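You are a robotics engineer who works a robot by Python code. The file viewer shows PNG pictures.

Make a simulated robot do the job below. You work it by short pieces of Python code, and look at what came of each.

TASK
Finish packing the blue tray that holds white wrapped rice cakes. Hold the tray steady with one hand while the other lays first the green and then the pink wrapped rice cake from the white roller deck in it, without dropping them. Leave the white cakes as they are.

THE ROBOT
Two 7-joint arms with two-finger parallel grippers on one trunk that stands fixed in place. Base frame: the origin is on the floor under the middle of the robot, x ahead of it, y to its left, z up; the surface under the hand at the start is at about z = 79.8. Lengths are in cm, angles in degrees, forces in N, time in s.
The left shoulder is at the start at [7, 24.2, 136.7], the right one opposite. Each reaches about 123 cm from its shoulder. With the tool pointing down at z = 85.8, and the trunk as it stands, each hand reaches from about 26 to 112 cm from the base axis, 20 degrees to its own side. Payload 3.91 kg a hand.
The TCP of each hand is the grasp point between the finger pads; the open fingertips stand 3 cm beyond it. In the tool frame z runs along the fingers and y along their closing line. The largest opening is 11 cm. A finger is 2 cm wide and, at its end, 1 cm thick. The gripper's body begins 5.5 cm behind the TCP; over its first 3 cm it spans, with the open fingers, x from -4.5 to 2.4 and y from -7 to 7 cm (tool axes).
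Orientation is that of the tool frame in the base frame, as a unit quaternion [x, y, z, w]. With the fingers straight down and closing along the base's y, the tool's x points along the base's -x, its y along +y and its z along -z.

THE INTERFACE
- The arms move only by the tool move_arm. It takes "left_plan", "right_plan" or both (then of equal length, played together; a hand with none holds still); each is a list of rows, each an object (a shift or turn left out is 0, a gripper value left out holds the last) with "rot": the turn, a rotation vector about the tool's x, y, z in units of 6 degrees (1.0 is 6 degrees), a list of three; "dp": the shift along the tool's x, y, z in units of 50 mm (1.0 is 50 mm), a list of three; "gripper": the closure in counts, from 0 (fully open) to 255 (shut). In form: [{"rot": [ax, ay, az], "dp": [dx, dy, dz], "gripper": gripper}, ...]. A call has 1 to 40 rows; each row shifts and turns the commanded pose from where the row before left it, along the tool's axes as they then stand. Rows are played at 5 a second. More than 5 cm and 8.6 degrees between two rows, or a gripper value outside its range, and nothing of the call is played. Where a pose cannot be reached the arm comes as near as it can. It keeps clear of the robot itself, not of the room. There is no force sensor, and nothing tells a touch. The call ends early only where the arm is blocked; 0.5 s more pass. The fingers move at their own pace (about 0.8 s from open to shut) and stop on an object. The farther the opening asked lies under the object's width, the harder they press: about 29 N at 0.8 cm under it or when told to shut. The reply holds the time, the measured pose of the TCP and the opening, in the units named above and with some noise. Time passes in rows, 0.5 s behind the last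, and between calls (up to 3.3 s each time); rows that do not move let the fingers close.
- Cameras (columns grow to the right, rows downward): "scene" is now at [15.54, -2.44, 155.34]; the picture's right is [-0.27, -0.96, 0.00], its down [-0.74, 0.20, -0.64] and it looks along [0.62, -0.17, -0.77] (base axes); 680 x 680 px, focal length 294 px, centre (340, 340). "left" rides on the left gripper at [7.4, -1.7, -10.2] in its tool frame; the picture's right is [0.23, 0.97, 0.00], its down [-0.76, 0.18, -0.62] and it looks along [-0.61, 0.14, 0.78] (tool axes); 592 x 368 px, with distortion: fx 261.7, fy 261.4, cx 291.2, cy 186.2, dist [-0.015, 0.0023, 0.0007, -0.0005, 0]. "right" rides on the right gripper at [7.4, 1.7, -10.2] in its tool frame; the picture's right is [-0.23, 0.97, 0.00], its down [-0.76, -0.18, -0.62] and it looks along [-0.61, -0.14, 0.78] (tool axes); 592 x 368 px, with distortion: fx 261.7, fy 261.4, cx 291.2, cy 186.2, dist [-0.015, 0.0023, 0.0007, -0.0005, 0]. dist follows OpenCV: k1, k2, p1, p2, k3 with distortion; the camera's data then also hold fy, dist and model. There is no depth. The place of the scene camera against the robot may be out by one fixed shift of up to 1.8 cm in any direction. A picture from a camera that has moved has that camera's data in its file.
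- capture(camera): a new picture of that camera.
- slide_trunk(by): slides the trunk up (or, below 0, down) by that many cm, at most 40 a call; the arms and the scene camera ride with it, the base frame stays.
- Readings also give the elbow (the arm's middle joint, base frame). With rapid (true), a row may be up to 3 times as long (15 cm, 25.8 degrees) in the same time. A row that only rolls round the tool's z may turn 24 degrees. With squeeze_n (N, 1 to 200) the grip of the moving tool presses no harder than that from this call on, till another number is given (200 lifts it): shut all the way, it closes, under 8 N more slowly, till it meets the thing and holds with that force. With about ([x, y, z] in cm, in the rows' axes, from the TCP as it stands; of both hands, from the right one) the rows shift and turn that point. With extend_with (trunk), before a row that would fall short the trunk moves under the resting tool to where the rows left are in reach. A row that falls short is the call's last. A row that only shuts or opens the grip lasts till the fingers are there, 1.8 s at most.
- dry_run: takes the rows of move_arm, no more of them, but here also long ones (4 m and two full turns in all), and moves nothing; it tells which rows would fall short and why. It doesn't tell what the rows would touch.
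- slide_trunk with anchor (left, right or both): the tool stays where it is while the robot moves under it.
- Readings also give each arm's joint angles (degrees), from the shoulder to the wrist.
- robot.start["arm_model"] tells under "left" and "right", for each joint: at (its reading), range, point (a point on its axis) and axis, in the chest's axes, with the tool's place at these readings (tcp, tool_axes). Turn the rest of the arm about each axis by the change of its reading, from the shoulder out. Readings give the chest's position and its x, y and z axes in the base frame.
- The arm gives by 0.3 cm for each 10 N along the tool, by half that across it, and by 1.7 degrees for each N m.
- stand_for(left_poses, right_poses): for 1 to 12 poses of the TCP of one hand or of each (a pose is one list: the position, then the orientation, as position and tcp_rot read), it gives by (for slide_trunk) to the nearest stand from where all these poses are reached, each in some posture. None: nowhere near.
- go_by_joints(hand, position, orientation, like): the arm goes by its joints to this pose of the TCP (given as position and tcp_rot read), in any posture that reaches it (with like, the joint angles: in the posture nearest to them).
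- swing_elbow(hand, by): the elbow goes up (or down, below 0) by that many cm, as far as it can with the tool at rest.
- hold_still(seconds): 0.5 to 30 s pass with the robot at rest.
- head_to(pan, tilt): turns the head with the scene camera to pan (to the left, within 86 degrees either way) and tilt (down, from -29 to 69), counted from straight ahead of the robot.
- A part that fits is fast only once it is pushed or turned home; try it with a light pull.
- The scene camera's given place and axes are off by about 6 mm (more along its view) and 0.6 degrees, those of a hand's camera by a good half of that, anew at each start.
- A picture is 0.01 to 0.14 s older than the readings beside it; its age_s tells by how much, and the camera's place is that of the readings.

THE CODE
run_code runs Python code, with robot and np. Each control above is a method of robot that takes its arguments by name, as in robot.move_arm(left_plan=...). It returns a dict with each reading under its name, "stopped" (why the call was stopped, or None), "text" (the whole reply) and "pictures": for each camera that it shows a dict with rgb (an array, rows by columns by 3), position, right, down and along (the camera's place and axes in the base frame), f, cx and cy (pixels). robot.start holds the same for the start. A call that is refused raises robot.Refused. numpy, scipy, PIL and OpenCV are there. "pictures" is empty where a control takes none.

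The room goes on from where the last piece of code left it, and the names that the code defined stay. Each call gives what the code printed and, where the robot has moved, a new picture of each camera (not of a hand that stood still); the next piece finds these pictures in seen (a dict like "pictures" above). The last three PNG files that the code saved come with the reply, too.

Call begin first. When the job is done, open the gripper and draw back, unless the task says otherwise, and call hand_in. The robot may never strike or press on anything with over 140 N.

Request:
begin()

```text
The code runs in /workdir/runs/start0.
clock: 0.0
left_position: [63.11, 11.46, 113.4]
left_tcp_rot: [-0.001, 1.0, 0.0, -0.002]
left_finger_gap: 10.99
left_joint angles: [82.3, 44.5, -85.4, 122.9, -95.6, 92.2, -101.9]
left_elbow: [47.75, 59.43, 131.32]
right_position: [90.82, -24.28, 94.39]
right_tcp_rot: [0.0, 1.0, -0.001, -0.001]
right_finger_gap: 11.0
right_joint angles: [48.6, 27.3, -42.9, 77.9, 48.3, -101.7, 30.3]
right_elbow: [45.63, -46.65, 105.96]
trunk travel left (down, up): [-81.2, 12.8]
chest position: [1.4, -0.01, 136.76]
chest axes: [[0.9999, 0.0, -0.0103], [0.0, 1.0, -0.0002], [0.0103, 0.0002, 0.9999]]
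head pan, tilt: [-15.5, 49.6]
at 0 s; pictures: scene, right, left
```

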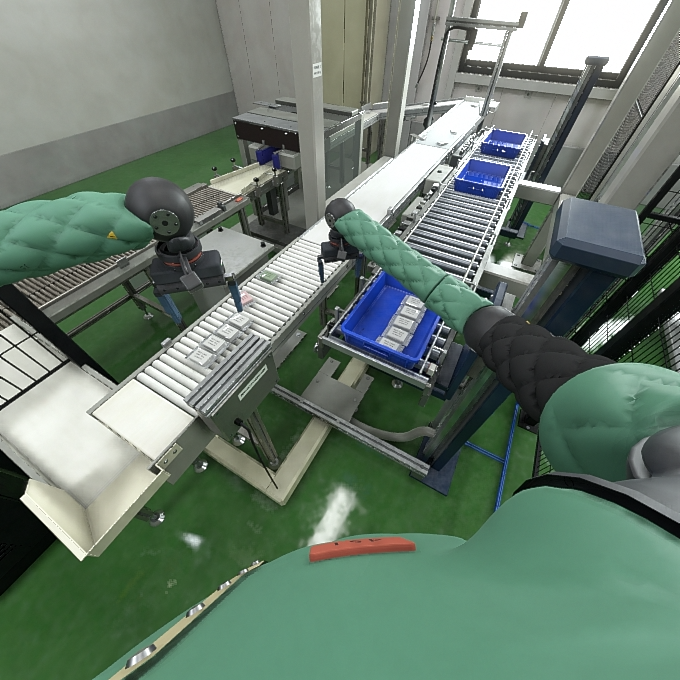

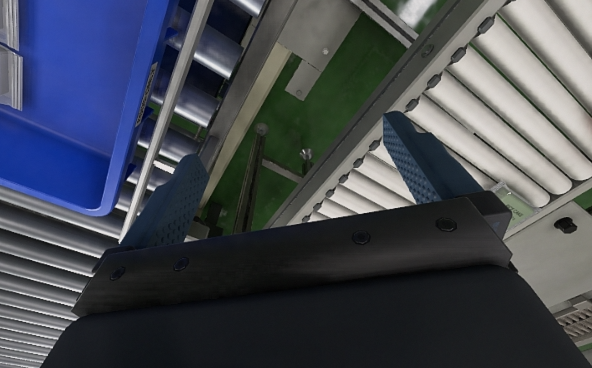

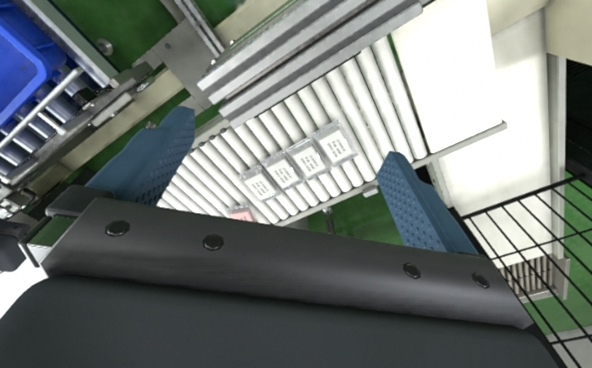

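```python
from PIL import Image
import cv2, json
S=robot.start
print(S.keys())
for k,p in S['pictures'].items():
    print(k,{a:b for a,b in p.items() if a!='rgb'})
print(S['arm_model'])
def crop(p,box,name,s=4):
    im=Image.fromarray(p['rgb']).crop(box); im=im.resize((im.width*s,im.height*s),Image.LANCZOS); im.save(name)
crop(S['pictures']['scene'],(150,230,330,420),'a.png',6)
crop(S['pictures']['scene'],(300,230,480,420),'b.png',6)
```

```text
dict_keys(['stopped', 'text', 'clock', 'left_position', 'left_tcp_rot', 'left_finger_gap', 'left_joint angles', 'left_elbow', 'right_position', 'right_tcp_rot', 'right_finger_gap', 'right_joint angles', 'right_elbow', 'trunk travel left (down, up)', 'chest position', 'chest axes', 'head pan, tilt', 'pictures', 'arm_model'])
scene {'position': array([ 15.54,  -2.44, 155.34]), 'right': array([-0.2667, -0.9638,  0.003 ]), 'down': array([-0.741 ,  0.2031, -0.6401]), 'along': array([ 0.6163, -0.1729, -0.7683]), 'f': 294.2, 'cx': 340.0, 'cy': 340.0, 'age_s': 0.023}
right {'position': array([ 83.57, -22.6 , 104.42]), 'right': array([ 2.274e-01,  9.738e-01, -6.000e-04]), 'down': array([ 0.762 , -0.1775,  0.6229]), 'along': array([ 0.6064, -0.1421, -0.7823]), 'f': 261.7, 'cx': 291.2, 'cy': 186.2, 'fy': 261.4, 'dist': array([-0.015 ,  0.0023,  0.0007, -0.0005,  0.    ]), 'model': 'radial', 'age_s': 0.025}
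left {'position': array([ 55.71,   9.7 , 123.69]), 'right': array([-2.278e-01,  9.737e-01,  5.000e-04]), 'down': array([0.7622, 0.1781, 0.6224]), 'along': array([ 0.6059,  0.1421, -0.7827]), 'f': 261.7, 'cx': 291.2, 'cy': 186.2, 'fy': 261.4, 'dist': array([-0.015 ,  0.0023,  0.0007, -0.0005,  0.    ]), 'model': 'radial', 'age_s': 0.033}
{'left': {'at': [82.28, 44.45, -85.36, 122.87, -95.58, 92.22, -101.88], 'range': [[-66.0, 170.0], [-23.0, 147.0], [-147.0, 147.0], [2.0, 144.0], [-164.0, 164.0], [-115.0, 115.0], [-172.0, 172.0]], 'point': [[5.59, 15.55, 0.14], [5.59, 24.22, 0.14], [17.08, 35.58, -1.29], [46.5, 59.45, -4.67], [53.41, 44.59, -4.28], [60.4, 11.4, -2.83], [60.51, 11.4, -8.33]], 'axis': [[0.0, -1.0, -0.0002], [0.1241, -0.0002, 0.9923], [-0.7083, -0.7004, 0.0884], [-0.0675, -0.0575, -0.9961], [-0.2059, 0.9777, -0.0425], [0.9782, 0.2068, 0.0193], [-0.0197, -0.0003, 0.9998]], 'slides': [False, False, False, False, False, False, False], 'tcp': [60.78, 11.4, -21.83], 'tool_axes': [[-0.9998, -0.001, -0.0197], [-0.001, 1.0, 0.0003], [0.0197, 0.0003, -0.9998]]}, 'right': {'at': [48.55, 27.33, -42.94, 77.87, 48.26, -101.7, 30.34], 'range': [[-66.0, 170.0], [-23.0, 147.0], [-147.0, 147.0], [2.0, 144.0], [-164.0, 164.0], [-115.0, 115.0], [-172.0, 172.0]], 'point': [[5.59, -15.62, 0.13], [5.59, -24.28, 0.13], [16.49, -31.73, -9.3], [44.58, -46.86, -30.01], [59.89, -41.09, -28.89], [88.43, -24.28, -21.45], [88.54, -24.29, -26.94]], 'axis': [[0.0, -1.0, -0.0002], [-0.6542, 0.0002, -0.7563], [0.6719, -0.459, -0.5813], [0.1914, -0.6505, 0.735], [0.8407, 0.4951, 0.2193], [0.5054, -0.8628, 0.0105], [0.0198, -0.0006, -0.9998]], 'slides': [False, False, False, False, False, False, False], 'tcp': [88.81, -24.3, -40.44], 'tool_axes': [[-0.9998, -0.0003, -0.0198], [-0.0003, 1.0, -0.0006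], [0.0198, -0.0006, -0.9998]]}}
at 0 s; pictures: a.png, b.png
```

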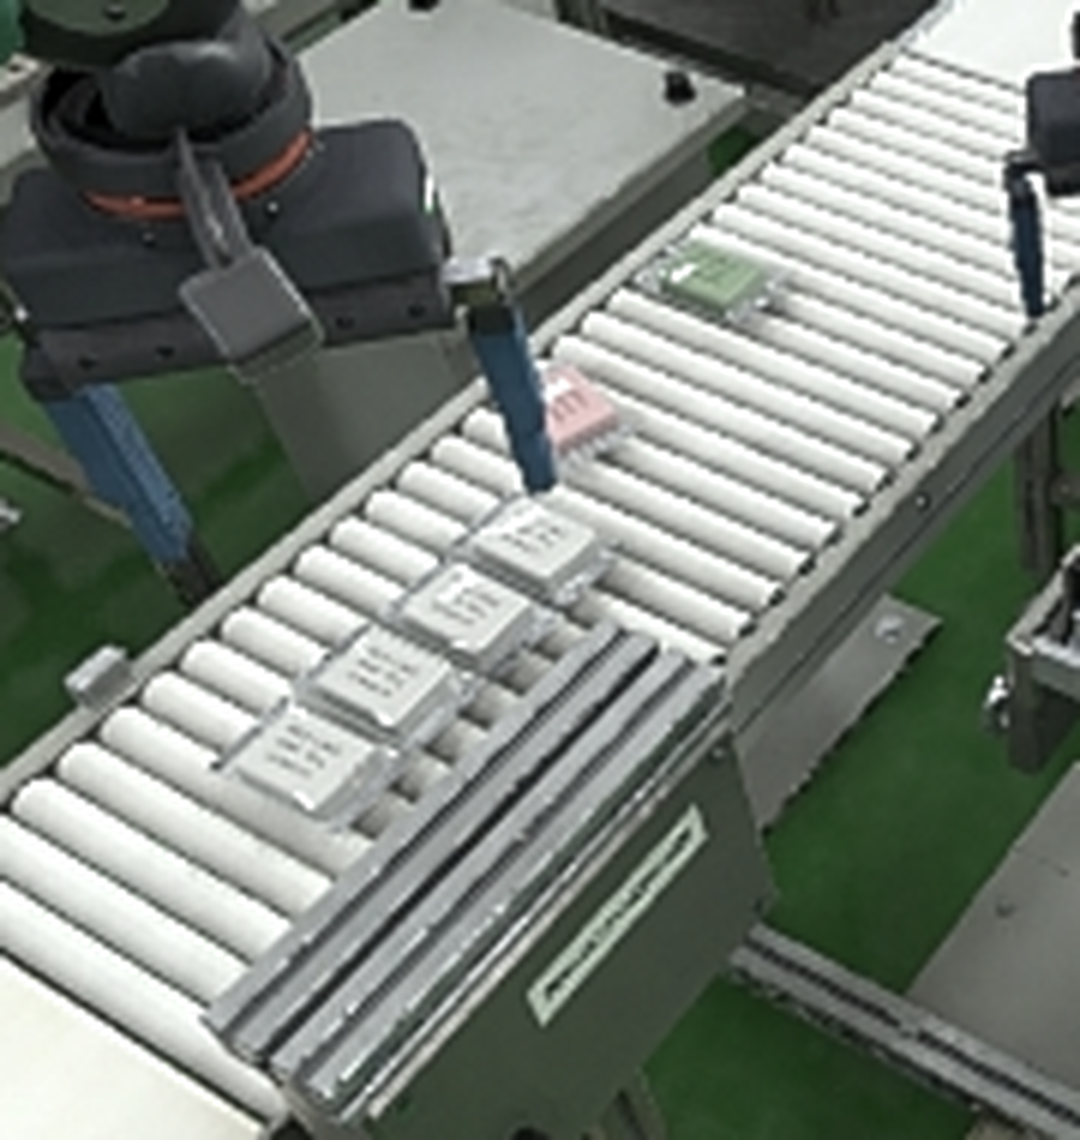

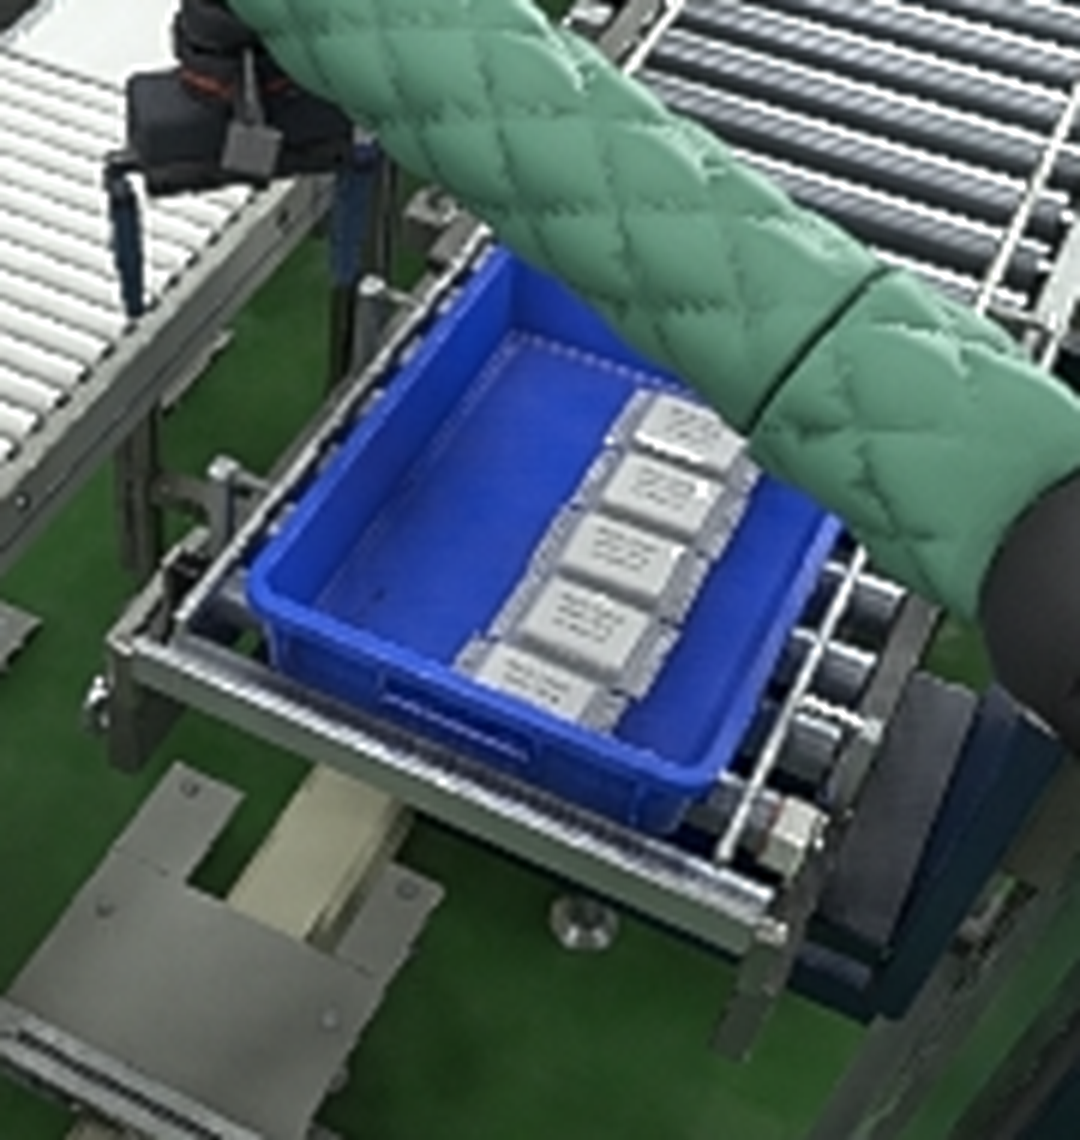

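```python
from scipy.spatial.transform import Rotation as R
np.set_printoptions(precision=2,suppress=True,linewidth=150)
def Kof(p): return np.array([[p['f'],0,p['cx']],[0,p.get('fy',p['f']),p['cy']],[0,0,1.]])
def Rof(p): return np.array([p['right'],p['down'],p['along']]).T
def ray(p,u,v):
    d=np.array(p['dist']) if 'dist' in p and p['dist'] is not None else np.zeros(5)
    x=cv2.undistortPoints(np.array([[[u,v]]],float),Kof(p),d)[0,0]
    r=Rof(p)@np.array([x[0],x[1],1]); return np.array(p['position']),r/np.linalg.norm(r)
def onz(p,u,v,z):
    o,r=ray(p,u,v); return o+r*(z-o[2])/r[2]
def proj(p,P):
    P=np.atleast_2d(np.array(P,float)); c=(P-np.array(p['position']))@Rof(p)
    d=np.array(p['dist']) if 'dist' in p and p['dist'] is not None else np.zeros(5)
    x=c[:,0]/c[:,2]; y=c[:,1]/c[:,2]; r2=x*x+y*y
    k=1+d[0]*r2+d[1]*r2*r2
    xd=x*k+2*d[2]*x*y+d[3]*(r2+2*x*x); yd=y*k+d[2]*(r2+2*y*y)+2*d[3]*x*y
    uv=np.stack([xd*p['f']+p['cx'],yd*p.get('fy',p['f'])+p['cy']],1)
    uv[c[:,2]<=0]=-1e4
    return uv
def tri(*obs):
    A=np.zeros((3,3));b=np.zeros(3);rs=[]
    for p,u,v in obs:
        o,r=ray(p,u,v);M=np.eye(3)-np.outer(r,r);A+=M;b+=M@o;rs.append((o,M))
    X=np.linalg.solve(A,b); return X,[round(float(np.linalg.norm(M@(X-o))),2) for o,M in rs]
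def ortho(p,xr,yr,z,name=None,s=10,grid=5):
    # picture: up = +x, left = +y
    xs=np.arange(xr[1],xr[0],-1/s); ys=np.arange(yr[1],yr[0],-1/s)
    X,Y=np.meshgrid(xs,ys,indexing='ij')
    uv=proj(p,np.stack([X.ravel(),Y.ravel(),np.full(X.size,z)],1)).astype('f4')
    im=cv2.remap(p['rgb'],uv[:,0].reshape(X.shape),uv[:,1].reshape(X.shape),cv2.INTER_CUBIC)
    im=np.ascontiguousarray(im)
    if grid:
      for x in np.arange(np.ceil(xr[0]/grid)*grid,xr[1],grid):
        r=int((xr[1]-x)*s); cv2.putText(im,'%g'%x,(2,r+4),0,0.45,(255,60,0),1)
        for y in np.arange(np.ceil(yr[0]/grid)*grid,yr[1],grid):
            c=int((yr[1]-y)*s); cv2.drawMarker(im,(c,r),(255,60,0),cv2.MARKER_CROSS,5,1)
      for y in np.arange(np.ceil(yr[0]/grid)*grid,yr[1],grid):
        c=int((yr[1]-y)*s); cv2.putText(im,'%g'%y,(c-10,12),0,0.45,(255,60,0),1)
    if name: Image.fromarray(im).save(name)
    return im
P0=S['pictures']
sc=P0['scene']
print('green',onz(sc,150+715/6,230+275/6,81.5),'pink',onz(sc,150+565/6,230+410/6,81.5))
print('pink tri',tri((sc,150+565/6,230+410/6),(P0['left'],241,215)))
print('w1',tri((sc,150+535/6,230+542/6),(P0['left'],259,186)))
print('w4',tri((sc,150+305/6,230+758/6),(P0['left'],336,146)))
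print('green',tri((sc,150+715/6,230+275/6),(P0['right'],510,203)))
print('tray corner',tri((sc,300+490/6,230+225/6),(P0['right'],105,212)))
ortho(sc,(30,120),(-70,40),80,'a.png',s=9,grid=10);
```

```text
green [114.33  -0.7   81.5 ] pink [103.47   9.78  81.5 ]
pink tri (array([87.9 ,  8.16, 93.5 ]), [0.95, 0.95])
w1 (array([82.31, 10.45, 91.05]), [0.24, 0.24])
w4 (array([73.73, 21.49, 88.47]), [0.48, 0.48])
green (array([111.63,  -0.92,  81.73]), [1.44, 1.44])
tray corner (array([ 93.86, -39.26,  91.47]), [0.93, 0.93])
at 0 s; pictures: a.png
```

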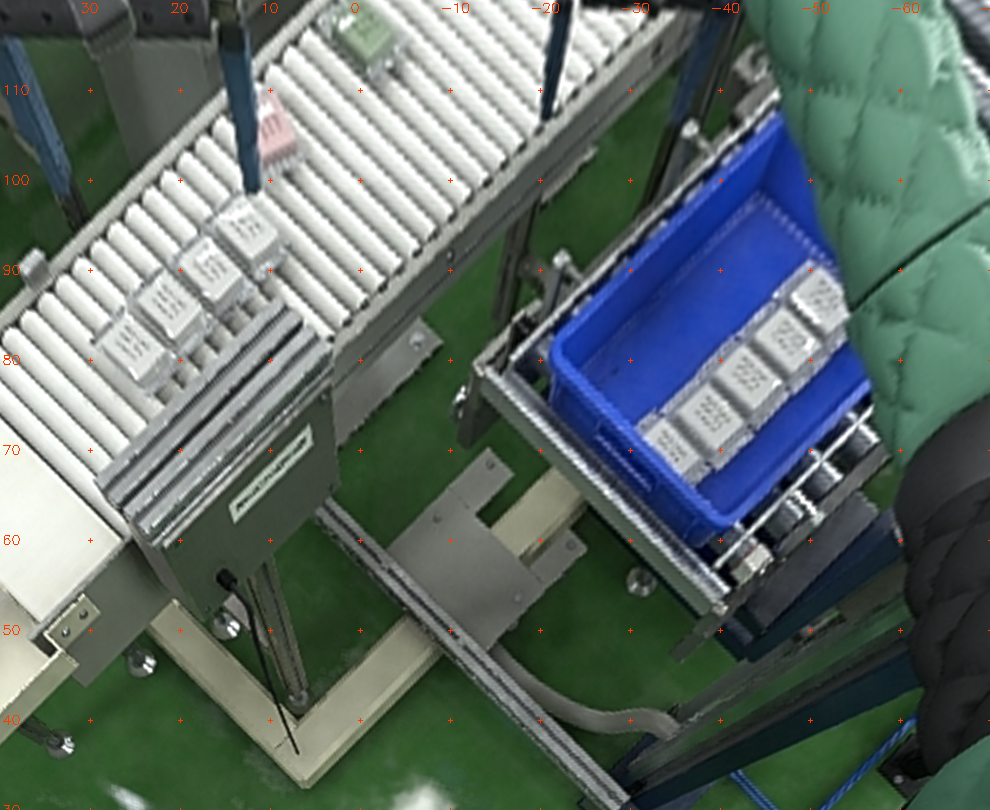

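```python
ST=dict(S)
def upd(r):
    for k,v in r.items():
        if k not in('pictures',): ST[k]=v
    return r
def pose(h): return np.array(ST[h+'_position'],float),R.from_quat(ST[h+'_tcp_rot'])
DOWN=R.from_quat([0,1,0,0])
def ori(yaw=0,pitch=0,roll=0):
    # yaw about base z; pitch>0: the fingers point forward (along yawed +x); roll>0: fingers point to yawed +y
    return R.from_euler('z',yaw,degrees=True)*R.from_euler('y',-pitch,degrees=True)*R.from_euler('x',roll,degrees=True)*DOWN
def rows(p0,R0,p1,R1,step=3.0,astep=6.0,n=None,grip=None):
    p0=np.array(p0,float);p1=np.array(p1,float)
    rv=(R0.inv()*R1).as_rotvec(); ang=np.degrees(np.linalg.norm(rv))
    if n is None: n=max(1,int(np.ceil(np.linalg.norm(p1-p0)/step)),int(np.ceil(ang/astep)))
    out=[];Rc=R0
    for i in range(n):
        row={'dp':(Rc.inv().apply((p1-p0)/n)/5).tolist(),'rot':(np.degrees(rv/n)/6).tolist()}
        if grip is not None: row['gripper']=grip
        out.append(row);Rc=Rc*R.from_rotvec(rv/n)
    return out
def plan(h,way,step=3.0,astep=6.0,grip=None):
    p,Rc=pose(h);out=[]
    for w in way:
        p1=np.array(w[0],float);R1=w[1] if w[1] is not None else Rc
        out+=rows(p,Rc,p1,R1,step,astep,grip=grip);p,Rc=p1,R1
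    return out
def rep(r=None):
    for h in('left','right'):
        p,Rc=pose(h);print(h,p,'z-axis',Rc.apply([0,0,1]),'y-axis',Rc.apply([0,1,0]),'gap',ST[h+'_finger_gap'],'J',ST[h+'_joint angles'],'elbow',ST[h+'_elbow'])
    print('clock',ST['clock'],'stopped',ST['stopped'],'chest',ST['chest position'])
def go(h,way,step=3.0,astep=6.0,grip=None,**kw):
    pl=plan(h,way,step,astep,grip)
    for i in range(0,len(pl),40):
        r=upd(robot.move_arm(**{h+'_plan':pl[i:i+40]},**kw))
        if r['stopped']: print('STOPPED',r['stopped'],r['text']);break
    e=np.linalg.norm(pose(h)[0]-np.array(way[-1][0]))
    if e>0.5: print('off by',e,r['text'])
    return r
def dry(h,way,**kw):
    r=robot.dry_run(**{h+'_plan':plan(h,way,**kw)});print(r['text']);return r
def cap(c): 
    return robot.capture(camera=c)['pictures'][c]
dry('left',[([88,8,113],ori(0))])
r=go('left',[([88,8,113],ori(0))]);rep();print(r['text']);print(r['pictures'].keys())
L1=cap('left')
```

```text
every row is in reach
left [ 87.89   7.93 113.45] z-axis [-0.01 -0.   -1.  ] y-axis [-0.  1.  0.] gap 10.99 J [84.9, 29.3, -85.4, 86.0, -95.0, 91.5, -123.5] elbow [55.85, 47.47, 131.91]
right [ 90.81 -24.33  94.38] z-axis [-0. -0. -1.] y-axis [-0.  1. -0.] gap 11.0 J [48.7, 27.5, -42.8, 78.4, 48.4, -102.2, 30.6] elbow [45.78, -46.92, 105.64]
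clock 2.4 stopped None chest [1.46, -0.07, 136.21]
clock: 2.4
left_position: [87.89, 7.93, 113.45]
left_tcp_rot: [-0.001, 1.0, 0.0, -0.003]
left_finger_gap: 10.99
left_joint angles: [84.9, 29.3, -85.4, 86.0, -95.0, 91.5, -123.5]
left_elbow: [55.85, 47.47, 131.91]
right_position: [90.81, -24.33, 94.38]
right_tcp_rot: [0.0, 1.0, -0.001, -0.002]
right_finger_gap: 11.0
right_joint angles: [48.7, 27.5, -42.8, 78.4, 48.4, -102.2, 30.6]
right_elbow: [45.78, -46.92, 105.64]
left joints allow a turn about the tool's z of: [40.0, -300.0]
trunk travel left (down, up): [-81.2, 12.8]
chest position: [1.46, -0.07, 136.21]
chest axes: [[0.9999, 0.0002, -0.0116], [-0.0002, 1.0, 0.0005], [0.0116, -0.0005, 0.9999]]
head pan, tilt: [-15.5, 49.6]
dict_keys([])
at 2 s; pictures: scene, left
```

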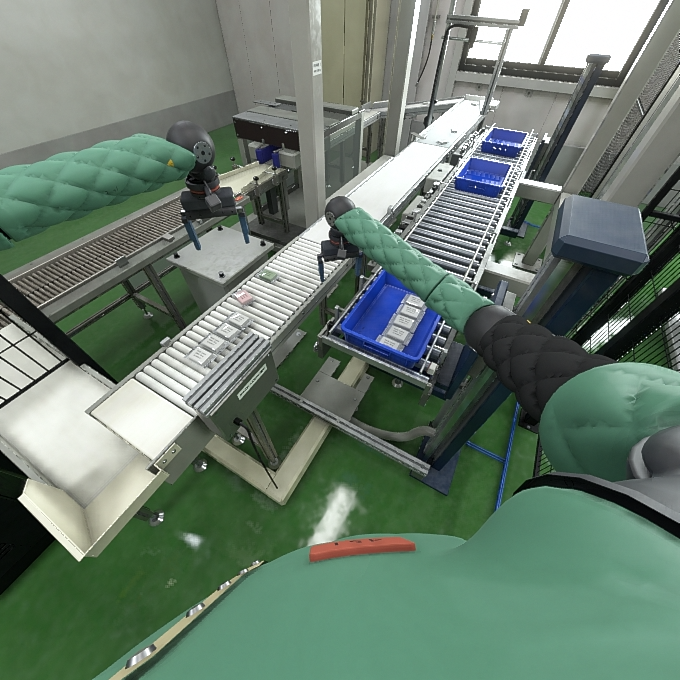

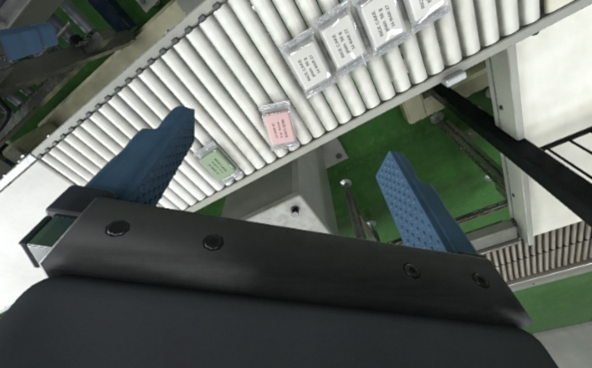

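```python
sc1=seen['scene']
print('w1',tri((L1,309,64),(P0['left'],259,186)), tri((L1,309,64),(sc,150+535/6,230+542/6)))
print('pink',tri((L1,279,126),(P0['left'],241,215)), tri((L1,279,126),(sc,150+565/6,230+410/6)))
print('green',tri((L1,217,164),(P0['right'],510,203)), tri((L1,217,164),(sc,150+715/6,230+275/6)))
crop(L1,(170,0,400,200),'a.png',5)
crop(P0['left'],(200,100,400,240),'b.png',5)
```

```text
w1 (array([89.43, 10.91, 81.99]), [0.03, 0.03]) (array([88.74, 11.02, 85.1 ]), [0.44, 0.44])
pink (array([101.4 ,   8.45,  79.3 ]), [0.32, 0.32]) (array([98.33,  8.72, 85.86]), [0.34, 0.34])
green (array([110.89,  -1.33,  80.92]), [0.35, 0.35]) (array([107.28,  -0.64,  86.65]), [0.2, 0.2])
at 2 s; pictures: a.png, b.png
```

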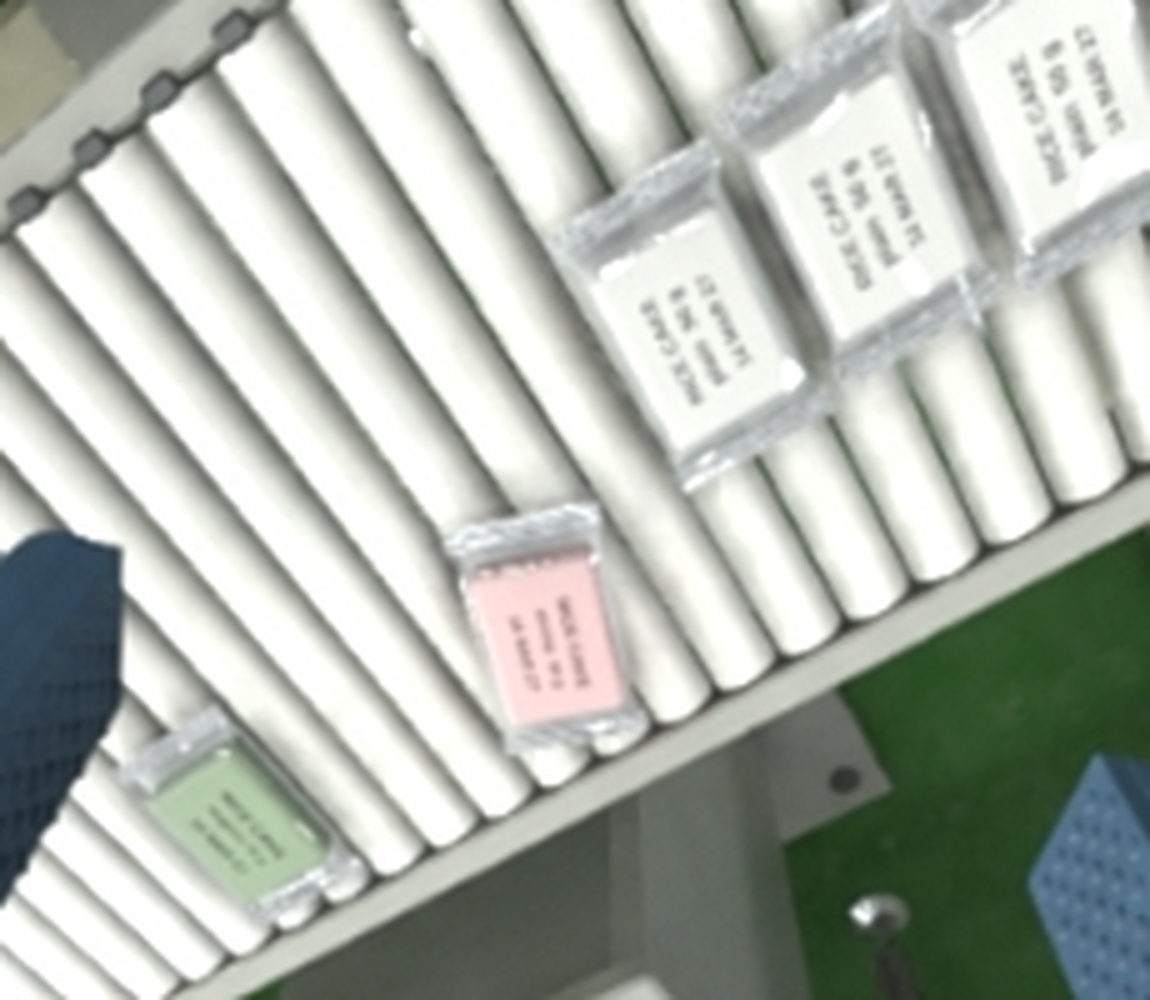

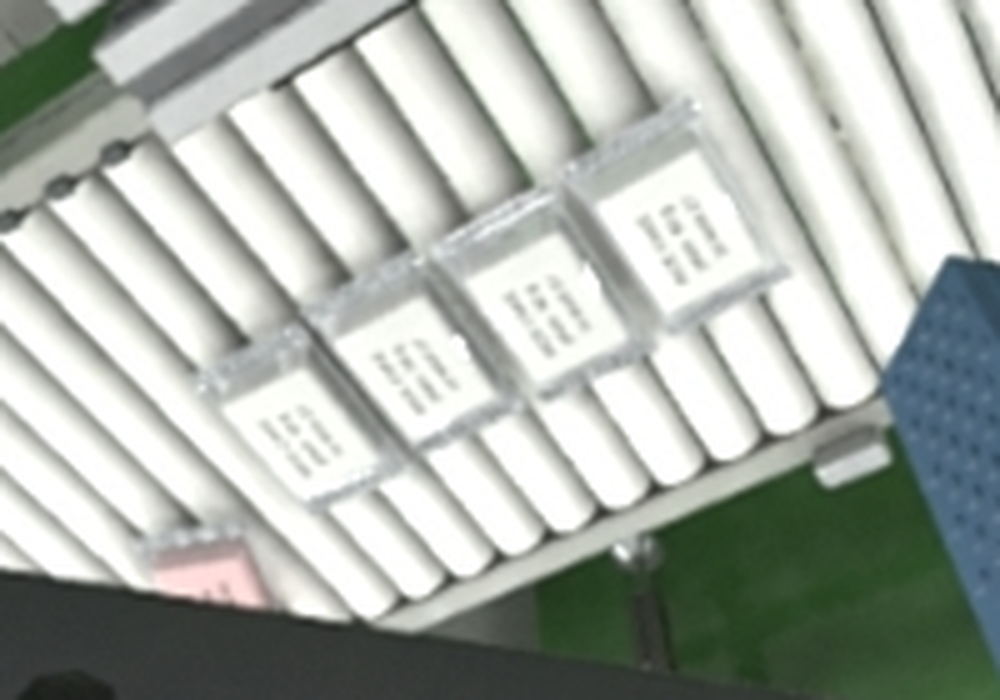

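```python
ortho(L1,(80,120),(-15,25),81.8,'a.png',s=24,grid=5);
ortho(P0['right'],(75,115),(-60,-10),80,'b.png',s=18,grid=5);
for tp in [[110,-1,82],[100,9,82],[82,-33,82]]:
  for pit in (0,15,30):
    yaw=-20
    q=ori(yaw,pit).as_quat().tolist()
    try:
        r=robot.stand_for(left_poses=[tp+q]);print(tp,pit,r['text'])
    except robot.Refused as e: print(e)
```

```text
[110, -1, 82] 0 by: None
[110, -1, 82] 15 by: None
[110, -1, 82] 30 by: -30.0
[100, 9, 82] 0 by: -30.0
[100, 9, 82] 15 by: -30.0
[100, 9, 82] 30 by: -30.0
[82, -33, 82] 0 by: -40.0
[82, -33, 82] 15 by: -40.0
[82, -33, 82] 30 by: -40.0
at 2 s; pictures: scene, a.png, b.png
```

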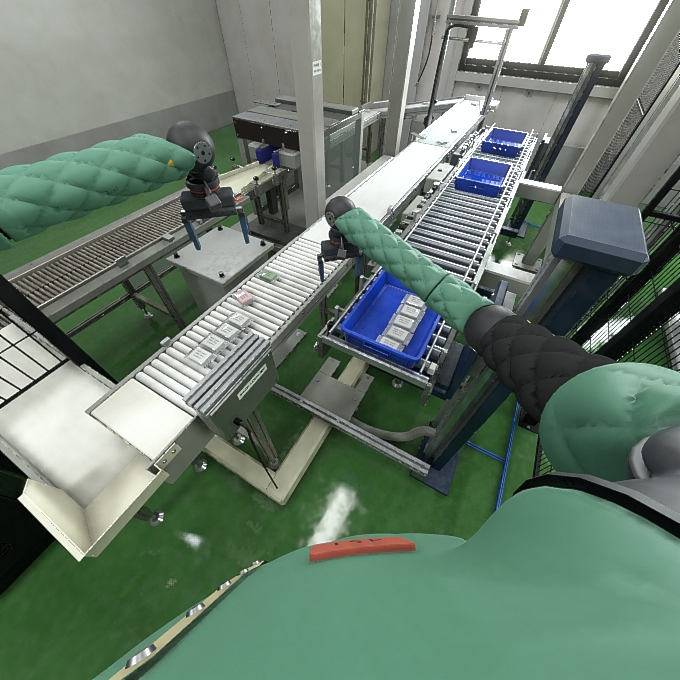

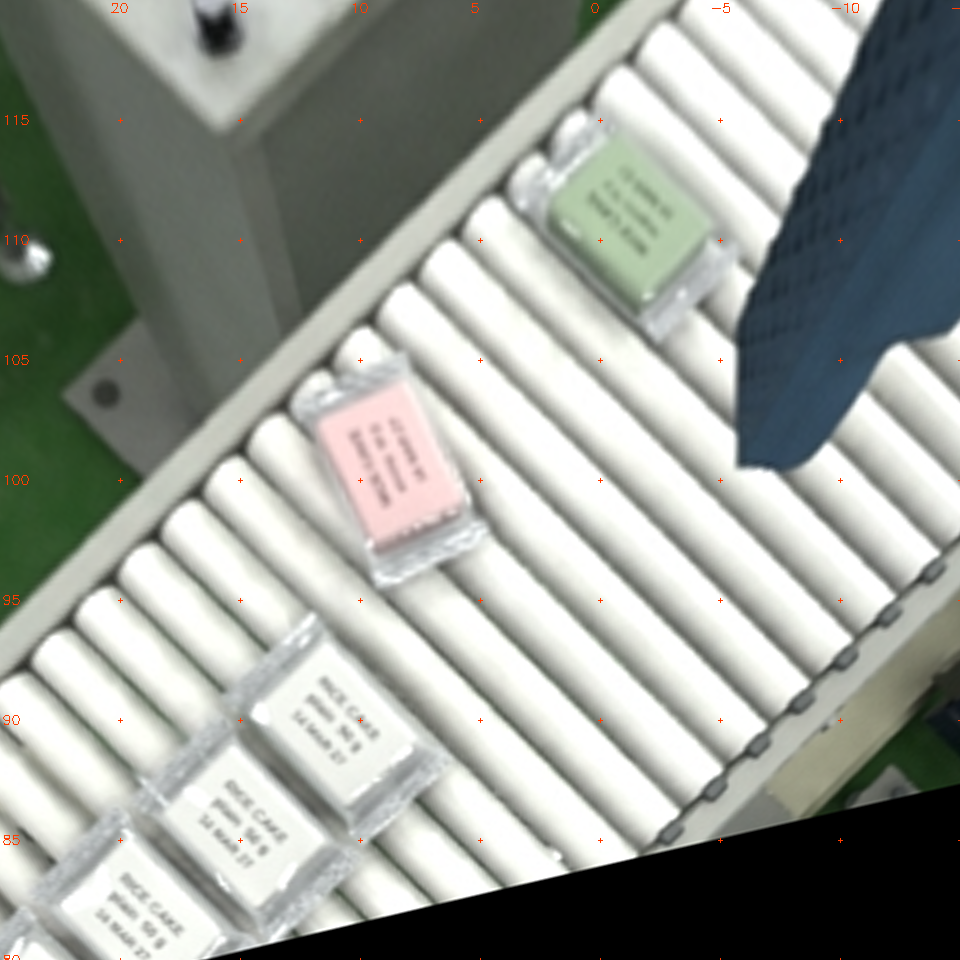

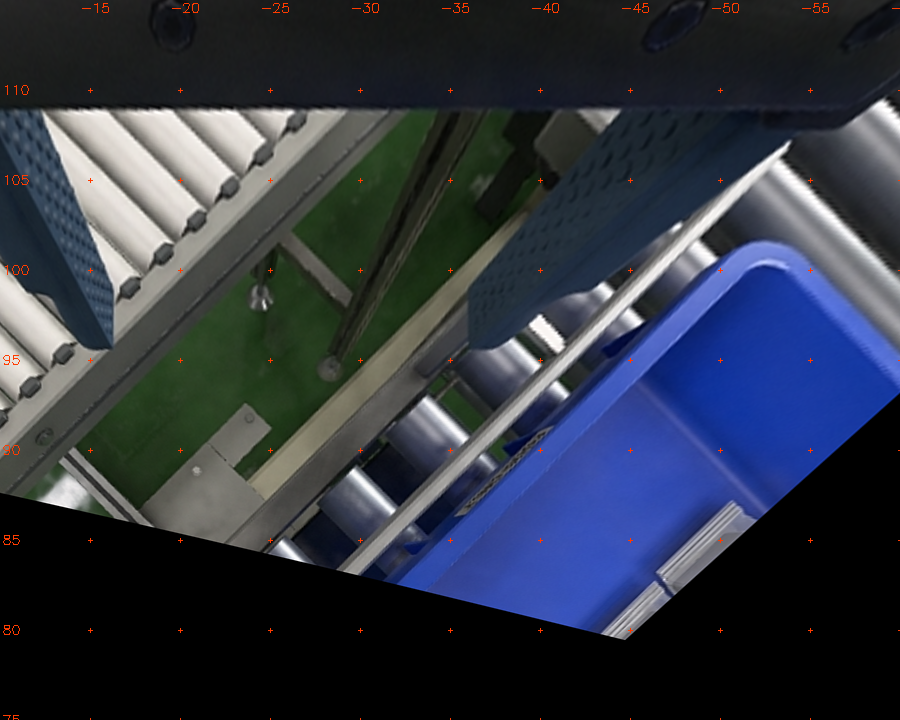

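```python
crop(sc1,(400,150,680,520),'a.png',3)
crop(sc1,(0,230,300,580),'b.png',3)
for uv in [(410,478),(447,495),(457,455),(432,462),(447,470)]:
    print(uv,onz(sc1,*uv,0))
for z in (90,100,110,120,130):
    print(z,[onz(sc1,*uv,z) for uv in [(563,197),(637,210),(643,262),(557,245)]])
```

```text
(410, 478) [ 45.29 -46.93   0.  ]
(447, 495) [ 33.61 -60.8    0.  ]
(457, 455) [ 49.1  -74.97   0.  ]
(432, 462) [ 49.35 -60.89   0.  ]
(447, 470) [ 43.82 -66.36   0.  ]
90 [array([ 125.67, -144.84,   90.  ]), array([ 106.03, -168.01,   90.  ]), array([  74.12, -134.96,   90.  ]), array([  91.85, -112.27,   90.  ])]
100 [array([ 108.72, -122.91,  100.  ]), array([  92.11, -142.5 ,  100.  ]), array([  65.12, -114.55,  100.  ]), array([ 80.12, -95.36, 100.  ])]
110 [array([  91.77, -100.97,  110.  ]), array([  78.19, -117.  ,  110.  ]), array([ 56.12, -94.13, 110.  ]), array([ 68.38, -78.44, 110.  ])]
120 [array([ 74.82, -79.04, 120.  ]), array([ 64.27, -91.49, 120.  ]), array([ 47.12, -73.72, 120.  ]), array([ 56.65, -61.53, 120.  ])]
130 [array([ 57.88, -57.1 , 130.  ]), array([ 50.35, -65.98, 130.  ]), array([ 38.12, -53.31, 130.  ]), array([ 44.91, -44.61, 130.  ])]
at 2 s; pictures: a.png, b.png
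```

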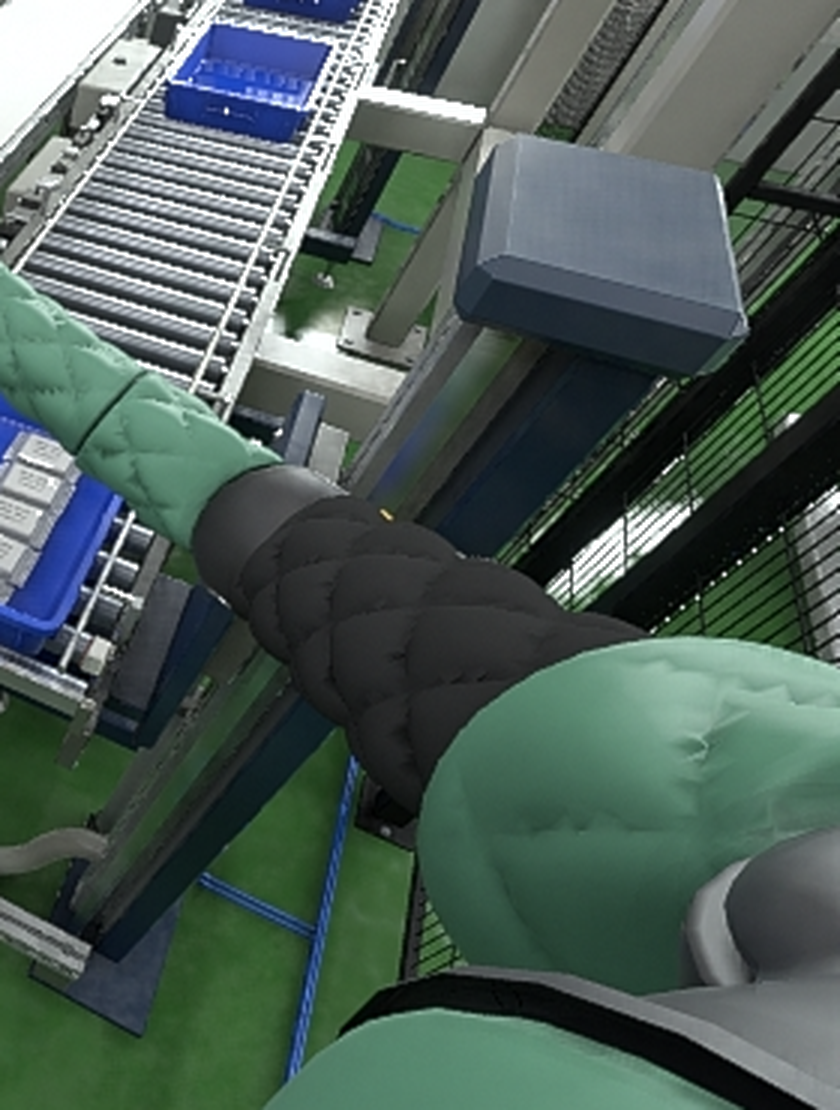

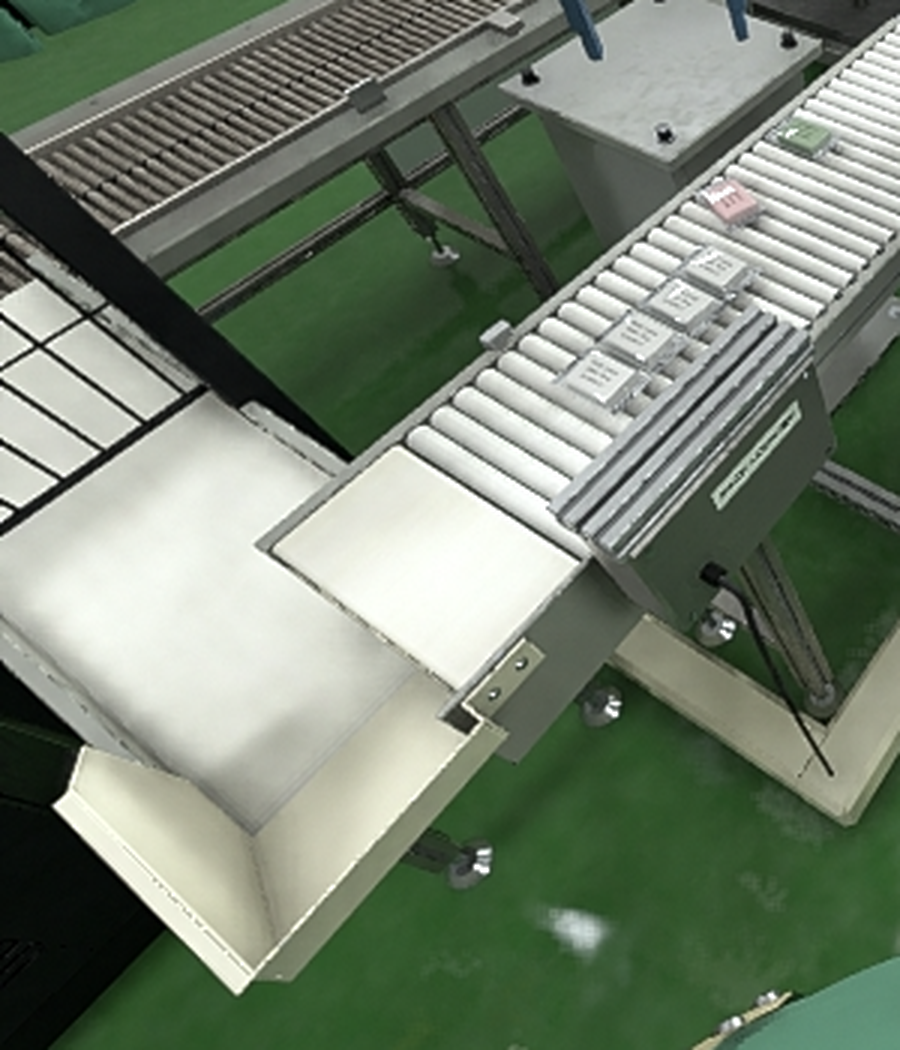

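```python
AM=S['arm_model']
def chest(dz=0):
    return np.array(ST['chest position'],float)+[0,0,dz],np.array(ST['chest axes'],float).T
def fk(h,q,dz=0):
    m=AM[h];Rr=np.eye(3);t=np.zeros(3);pts=[]
    for i in range(7):
        a=np.array(m['axis'][i]);a=a/np.linalg.norm(a);p=np.array(m['point'][i])
        pts.append(Rr@p+t)
        Ri=R.from_rotvec(a*np.radians(q[i]-m['at'][i])).as_matrix()
        t=t+Rr@(p-Ri@p);Rr=Rr@Ri
    c,C=chest(dz)
    return C@(Rr@np.array(m['tcp'])+t)+c,R.from_matrix(C@Rr@np.array(m['tool_axes']).T),np.array([C@p+c for p in pts])
for h in('left','right'):
    p,Rr,pts=fk(h,ST[h+'_joint angles']);print(p,Rr.as_quat(),pts[3],pts[5],pts[1])
dry('left',[([70,-5,116],ori(-35,10))])
```

```text
[ 86.66   7.88 114.38] [-0.  1.  0.  0.] [ 55.83  47.4  132.19] [ 86.51   7.87 133.38] [  7.05  24.15 136.3 ]
[ 89.7  -24.38  95.35] [ 0.  1. -0.  0.] [ 45.73 -47.06 105.81] [ 89.52 -24.35 114.34] [  7.06 -24.35 136.26]
every row is in reach
at 2 s; pictures: scene
```

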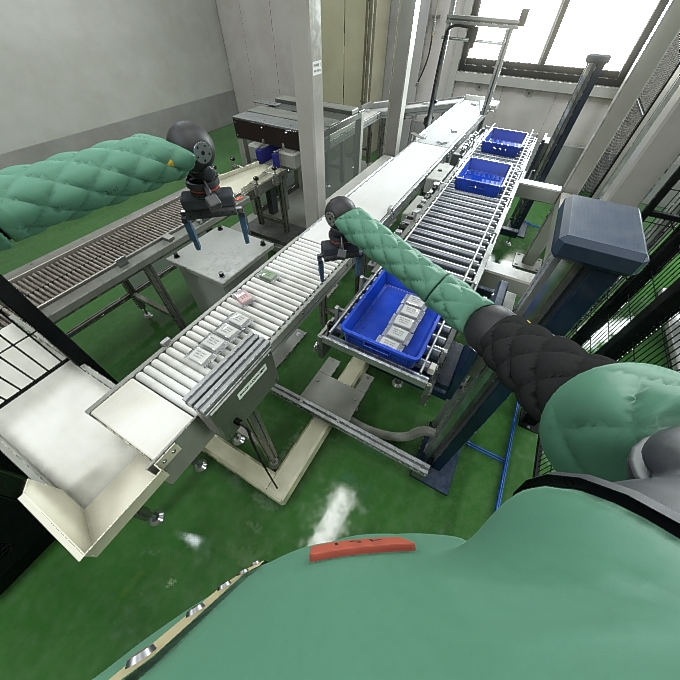

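```python
r=go('left',[([68,-5,116],ori(-38,5))]);rep()
L2=cap('left');crop(L2,(0,0,400,260),'a.png',3)
```

```text
left [ 67.92  -5.1  115.66] z-axis [ 0.08 -0.05 -1.  ] y-axis [0.62 0.79 0.01] gap 10.99 J [85.4, 26.9, -85.8, 111.9, -97.9, 90.1, -133.6] elbow [56.78, 45.15, 132.72]
right [ 90.77 -24.46  94.14] z-axis [-0. -0. -1.] y-axis [-0.  1. -0.] gap 11.0 J [48.7, 27.4, -42.8, 78.2, 48.4, -102.2, 30.5] elbow [45.61, -46.93, 105.92]
clock 5.0 stopped None chest [1.45, -0.14, 136.14]
at 5 s; pictures: scene, left, a.png
```

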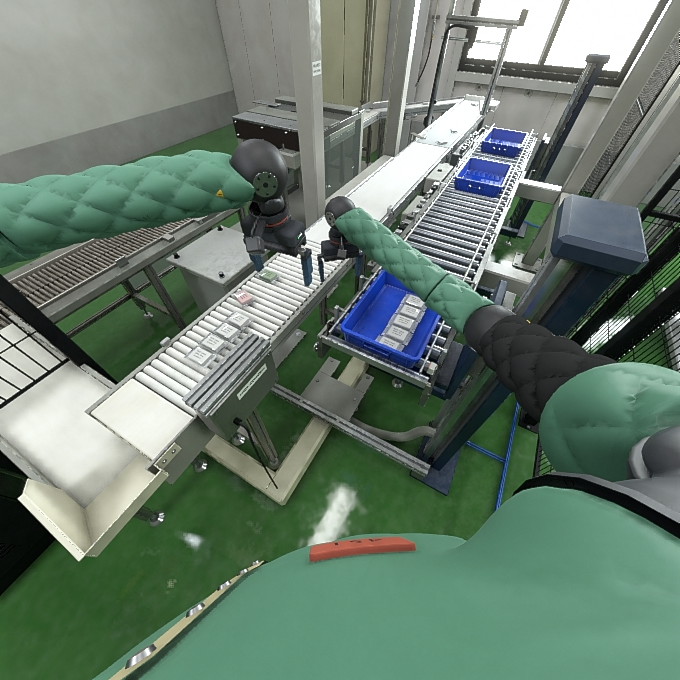

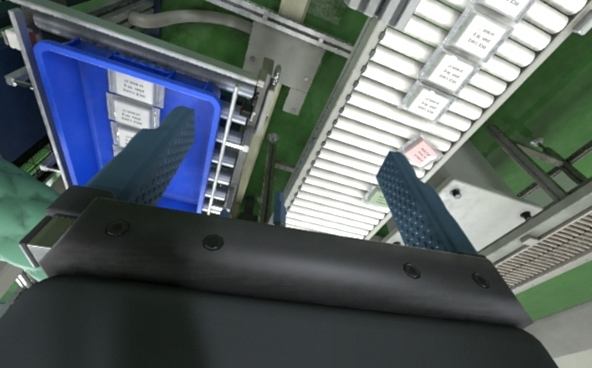

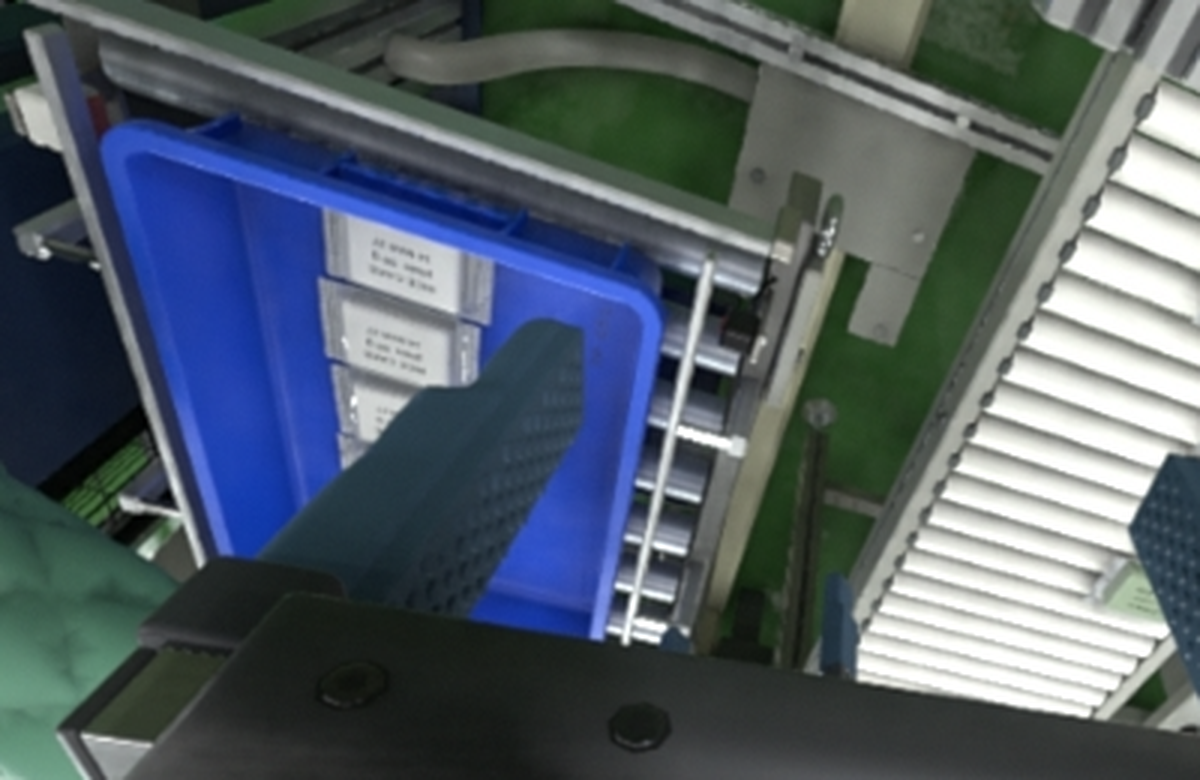

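```python
print(tri((L2,650/3,295/3),(sc,300+255/6,230+592/6)))
print(tri((L2,115/3,137/3),(sc,300+705/6,230+778/6)))
print('cake2',tri((L2,397/3,350/3),(sc,300+585/6,230+617/6)))
r=go('left',[([66,-20,116],ori(-42,0))]);rep()
L3=cap('left');crop(L3,(0,0,400,260),'a.png',3)
```

```text
(array([ 70.77, -18.28,  90.95]), [0.55, 0.55])
(array([ 55.66, -35.66,  89.25]), [0.48, 0.48])
cake2 (array([ 69.09, -35.93,  85.53]), [0.53, 0.53])
left [ 65.92 -19.92 116.1 ] z-axis [-0.01  0.   -1.  ] y-axis [ 0.67  0.74 -0.  ] gap 10.99 J [86.2, 10.2, -86.2, 100.2, -93.5, 93.5, -132.3] elbow [60.77, 30.04, 133.1]
right [ 90.77 -24.46  94.13] z-axis [-0. -0. -1.] y-axis [-0.  1. -0.] gap 11.0 J [48.8, 27.3, -42.9, 78.2, 48.3, -102.2, 30.5] elbow [45.63, -46.61, 106.07]
clock 6.7 stopped None chest [1.46, -0.34, 136.22]
at 7 s; pictures: scene, left, a.png
```

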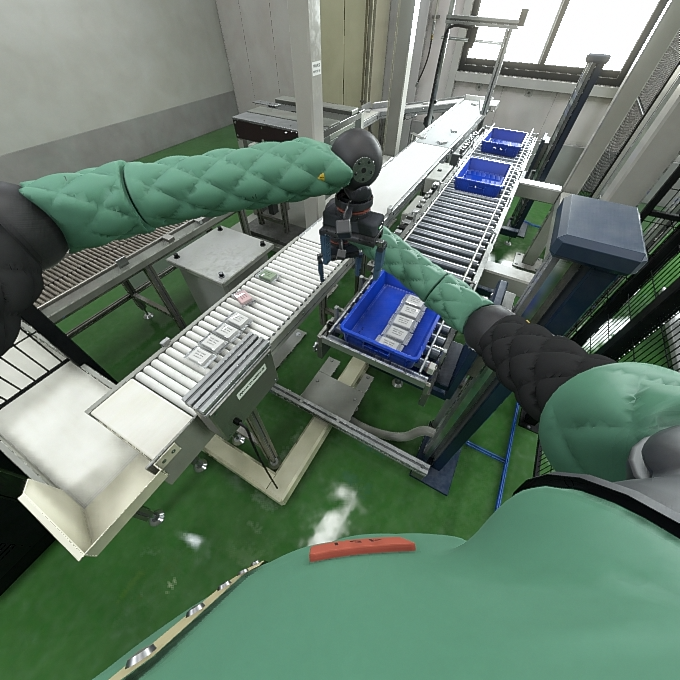

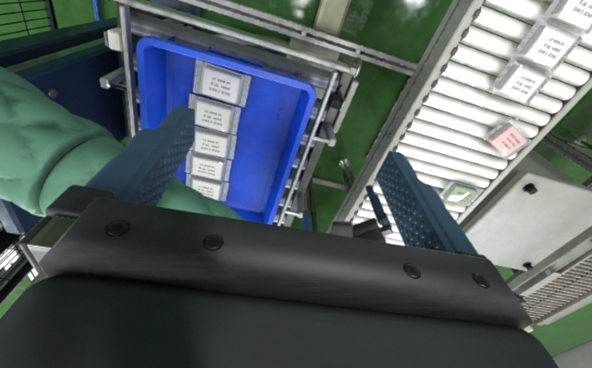

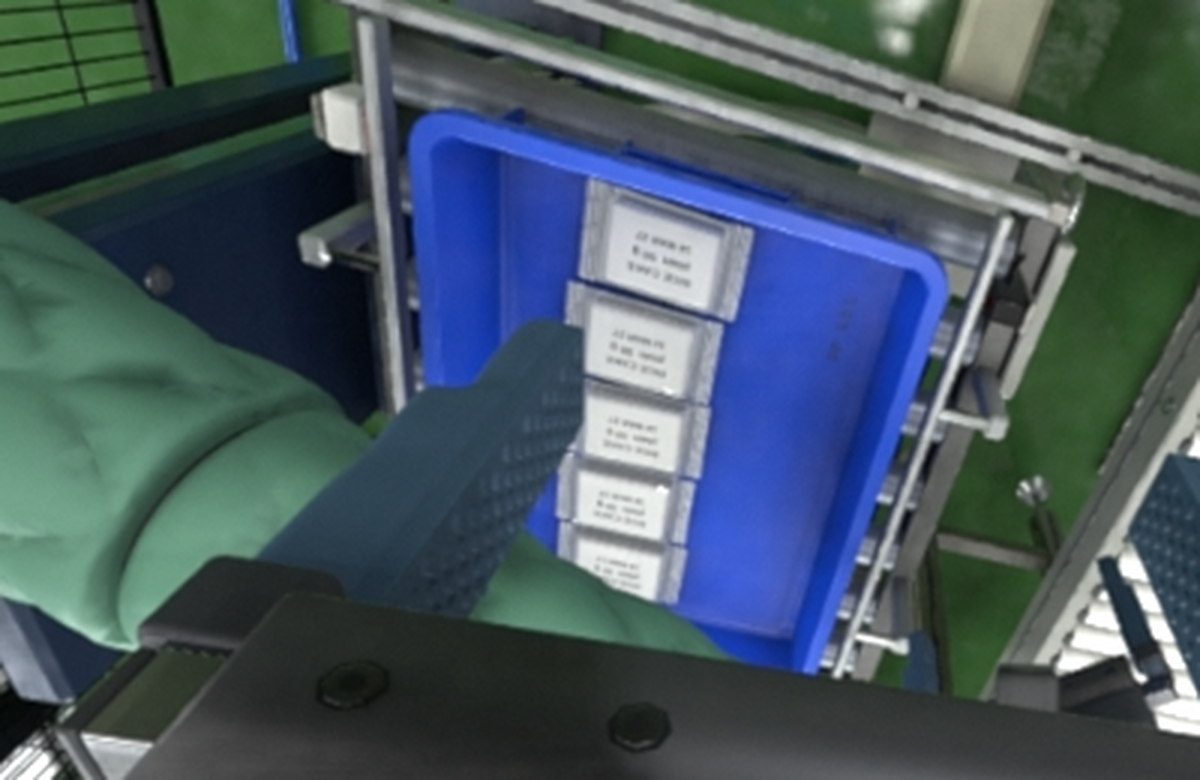

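```python
print('NL',tri((L2,650/3,295/3),(L3,935/3,265/3)))
print('NR',tri((L2,115/3,137/3),(L3,422/3,125/3)))
print('cake2',tri((L2,397/3,350/3),(L3,638/3,353/3)))
print('cake1',tri((L2,402/3,262/3),(L3,661/3,258/3)))
print('rib',tri((L2,527/3,212/3),(L3,797/3,193/3)), tri((L2,355/3,157/3),(L3,632/3,143/3)))
print('post knob',tri((L2,738/3,445/3),(L3,997/3,428/3)))
print('pink',tri((L1,279,126),(L3,508,139),(L2,420,153)))
print('green',tri((L1,217,164),(L3,460,196)))
print('w1',tri((L1,309,64),(L3,523,82),(L2,429,103)))
a=ortho(L3,(45,100),(-65,-10),88,s=11);b=ortho(L2,(45,100),(-65,-10),88,s=11)
Image.fromarray(np.hstack([a,b])).save('a.png')
```

```text
NL (array([ 72.  , -19.99,  86.27]), [0.09, 0.09])
NR (array([ 55.17, -37.31,  86.86]), [0.01, 0.01])
cake2 (array([ 69.46, -38.03,  82.34]), [0.01, 0.01])
cake1 (array([ 65.64, -33.3 ,  82.46]), [0.06, 0.06])
rib (array([ 66.45, -24.99,  82.48]), [0.03, 0.03]) (array([ 60.48, -30.91,  82.75]), [0.04, 0.04])
post knob (array([ 82.21, -20.99,  86.  ]), [0.05, 0.05])
pink (array([100.58,   8.69,  81.26]), [0.04, 0.06, 0.09])
green (array([111.15,  -1.5 ,  81.37]), [0.17, 0.17])
w1 (array([89.52, 11.14, 81.62]), [0.15, 0.09, 0.24])
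at 7 s; pictures: a.png
```

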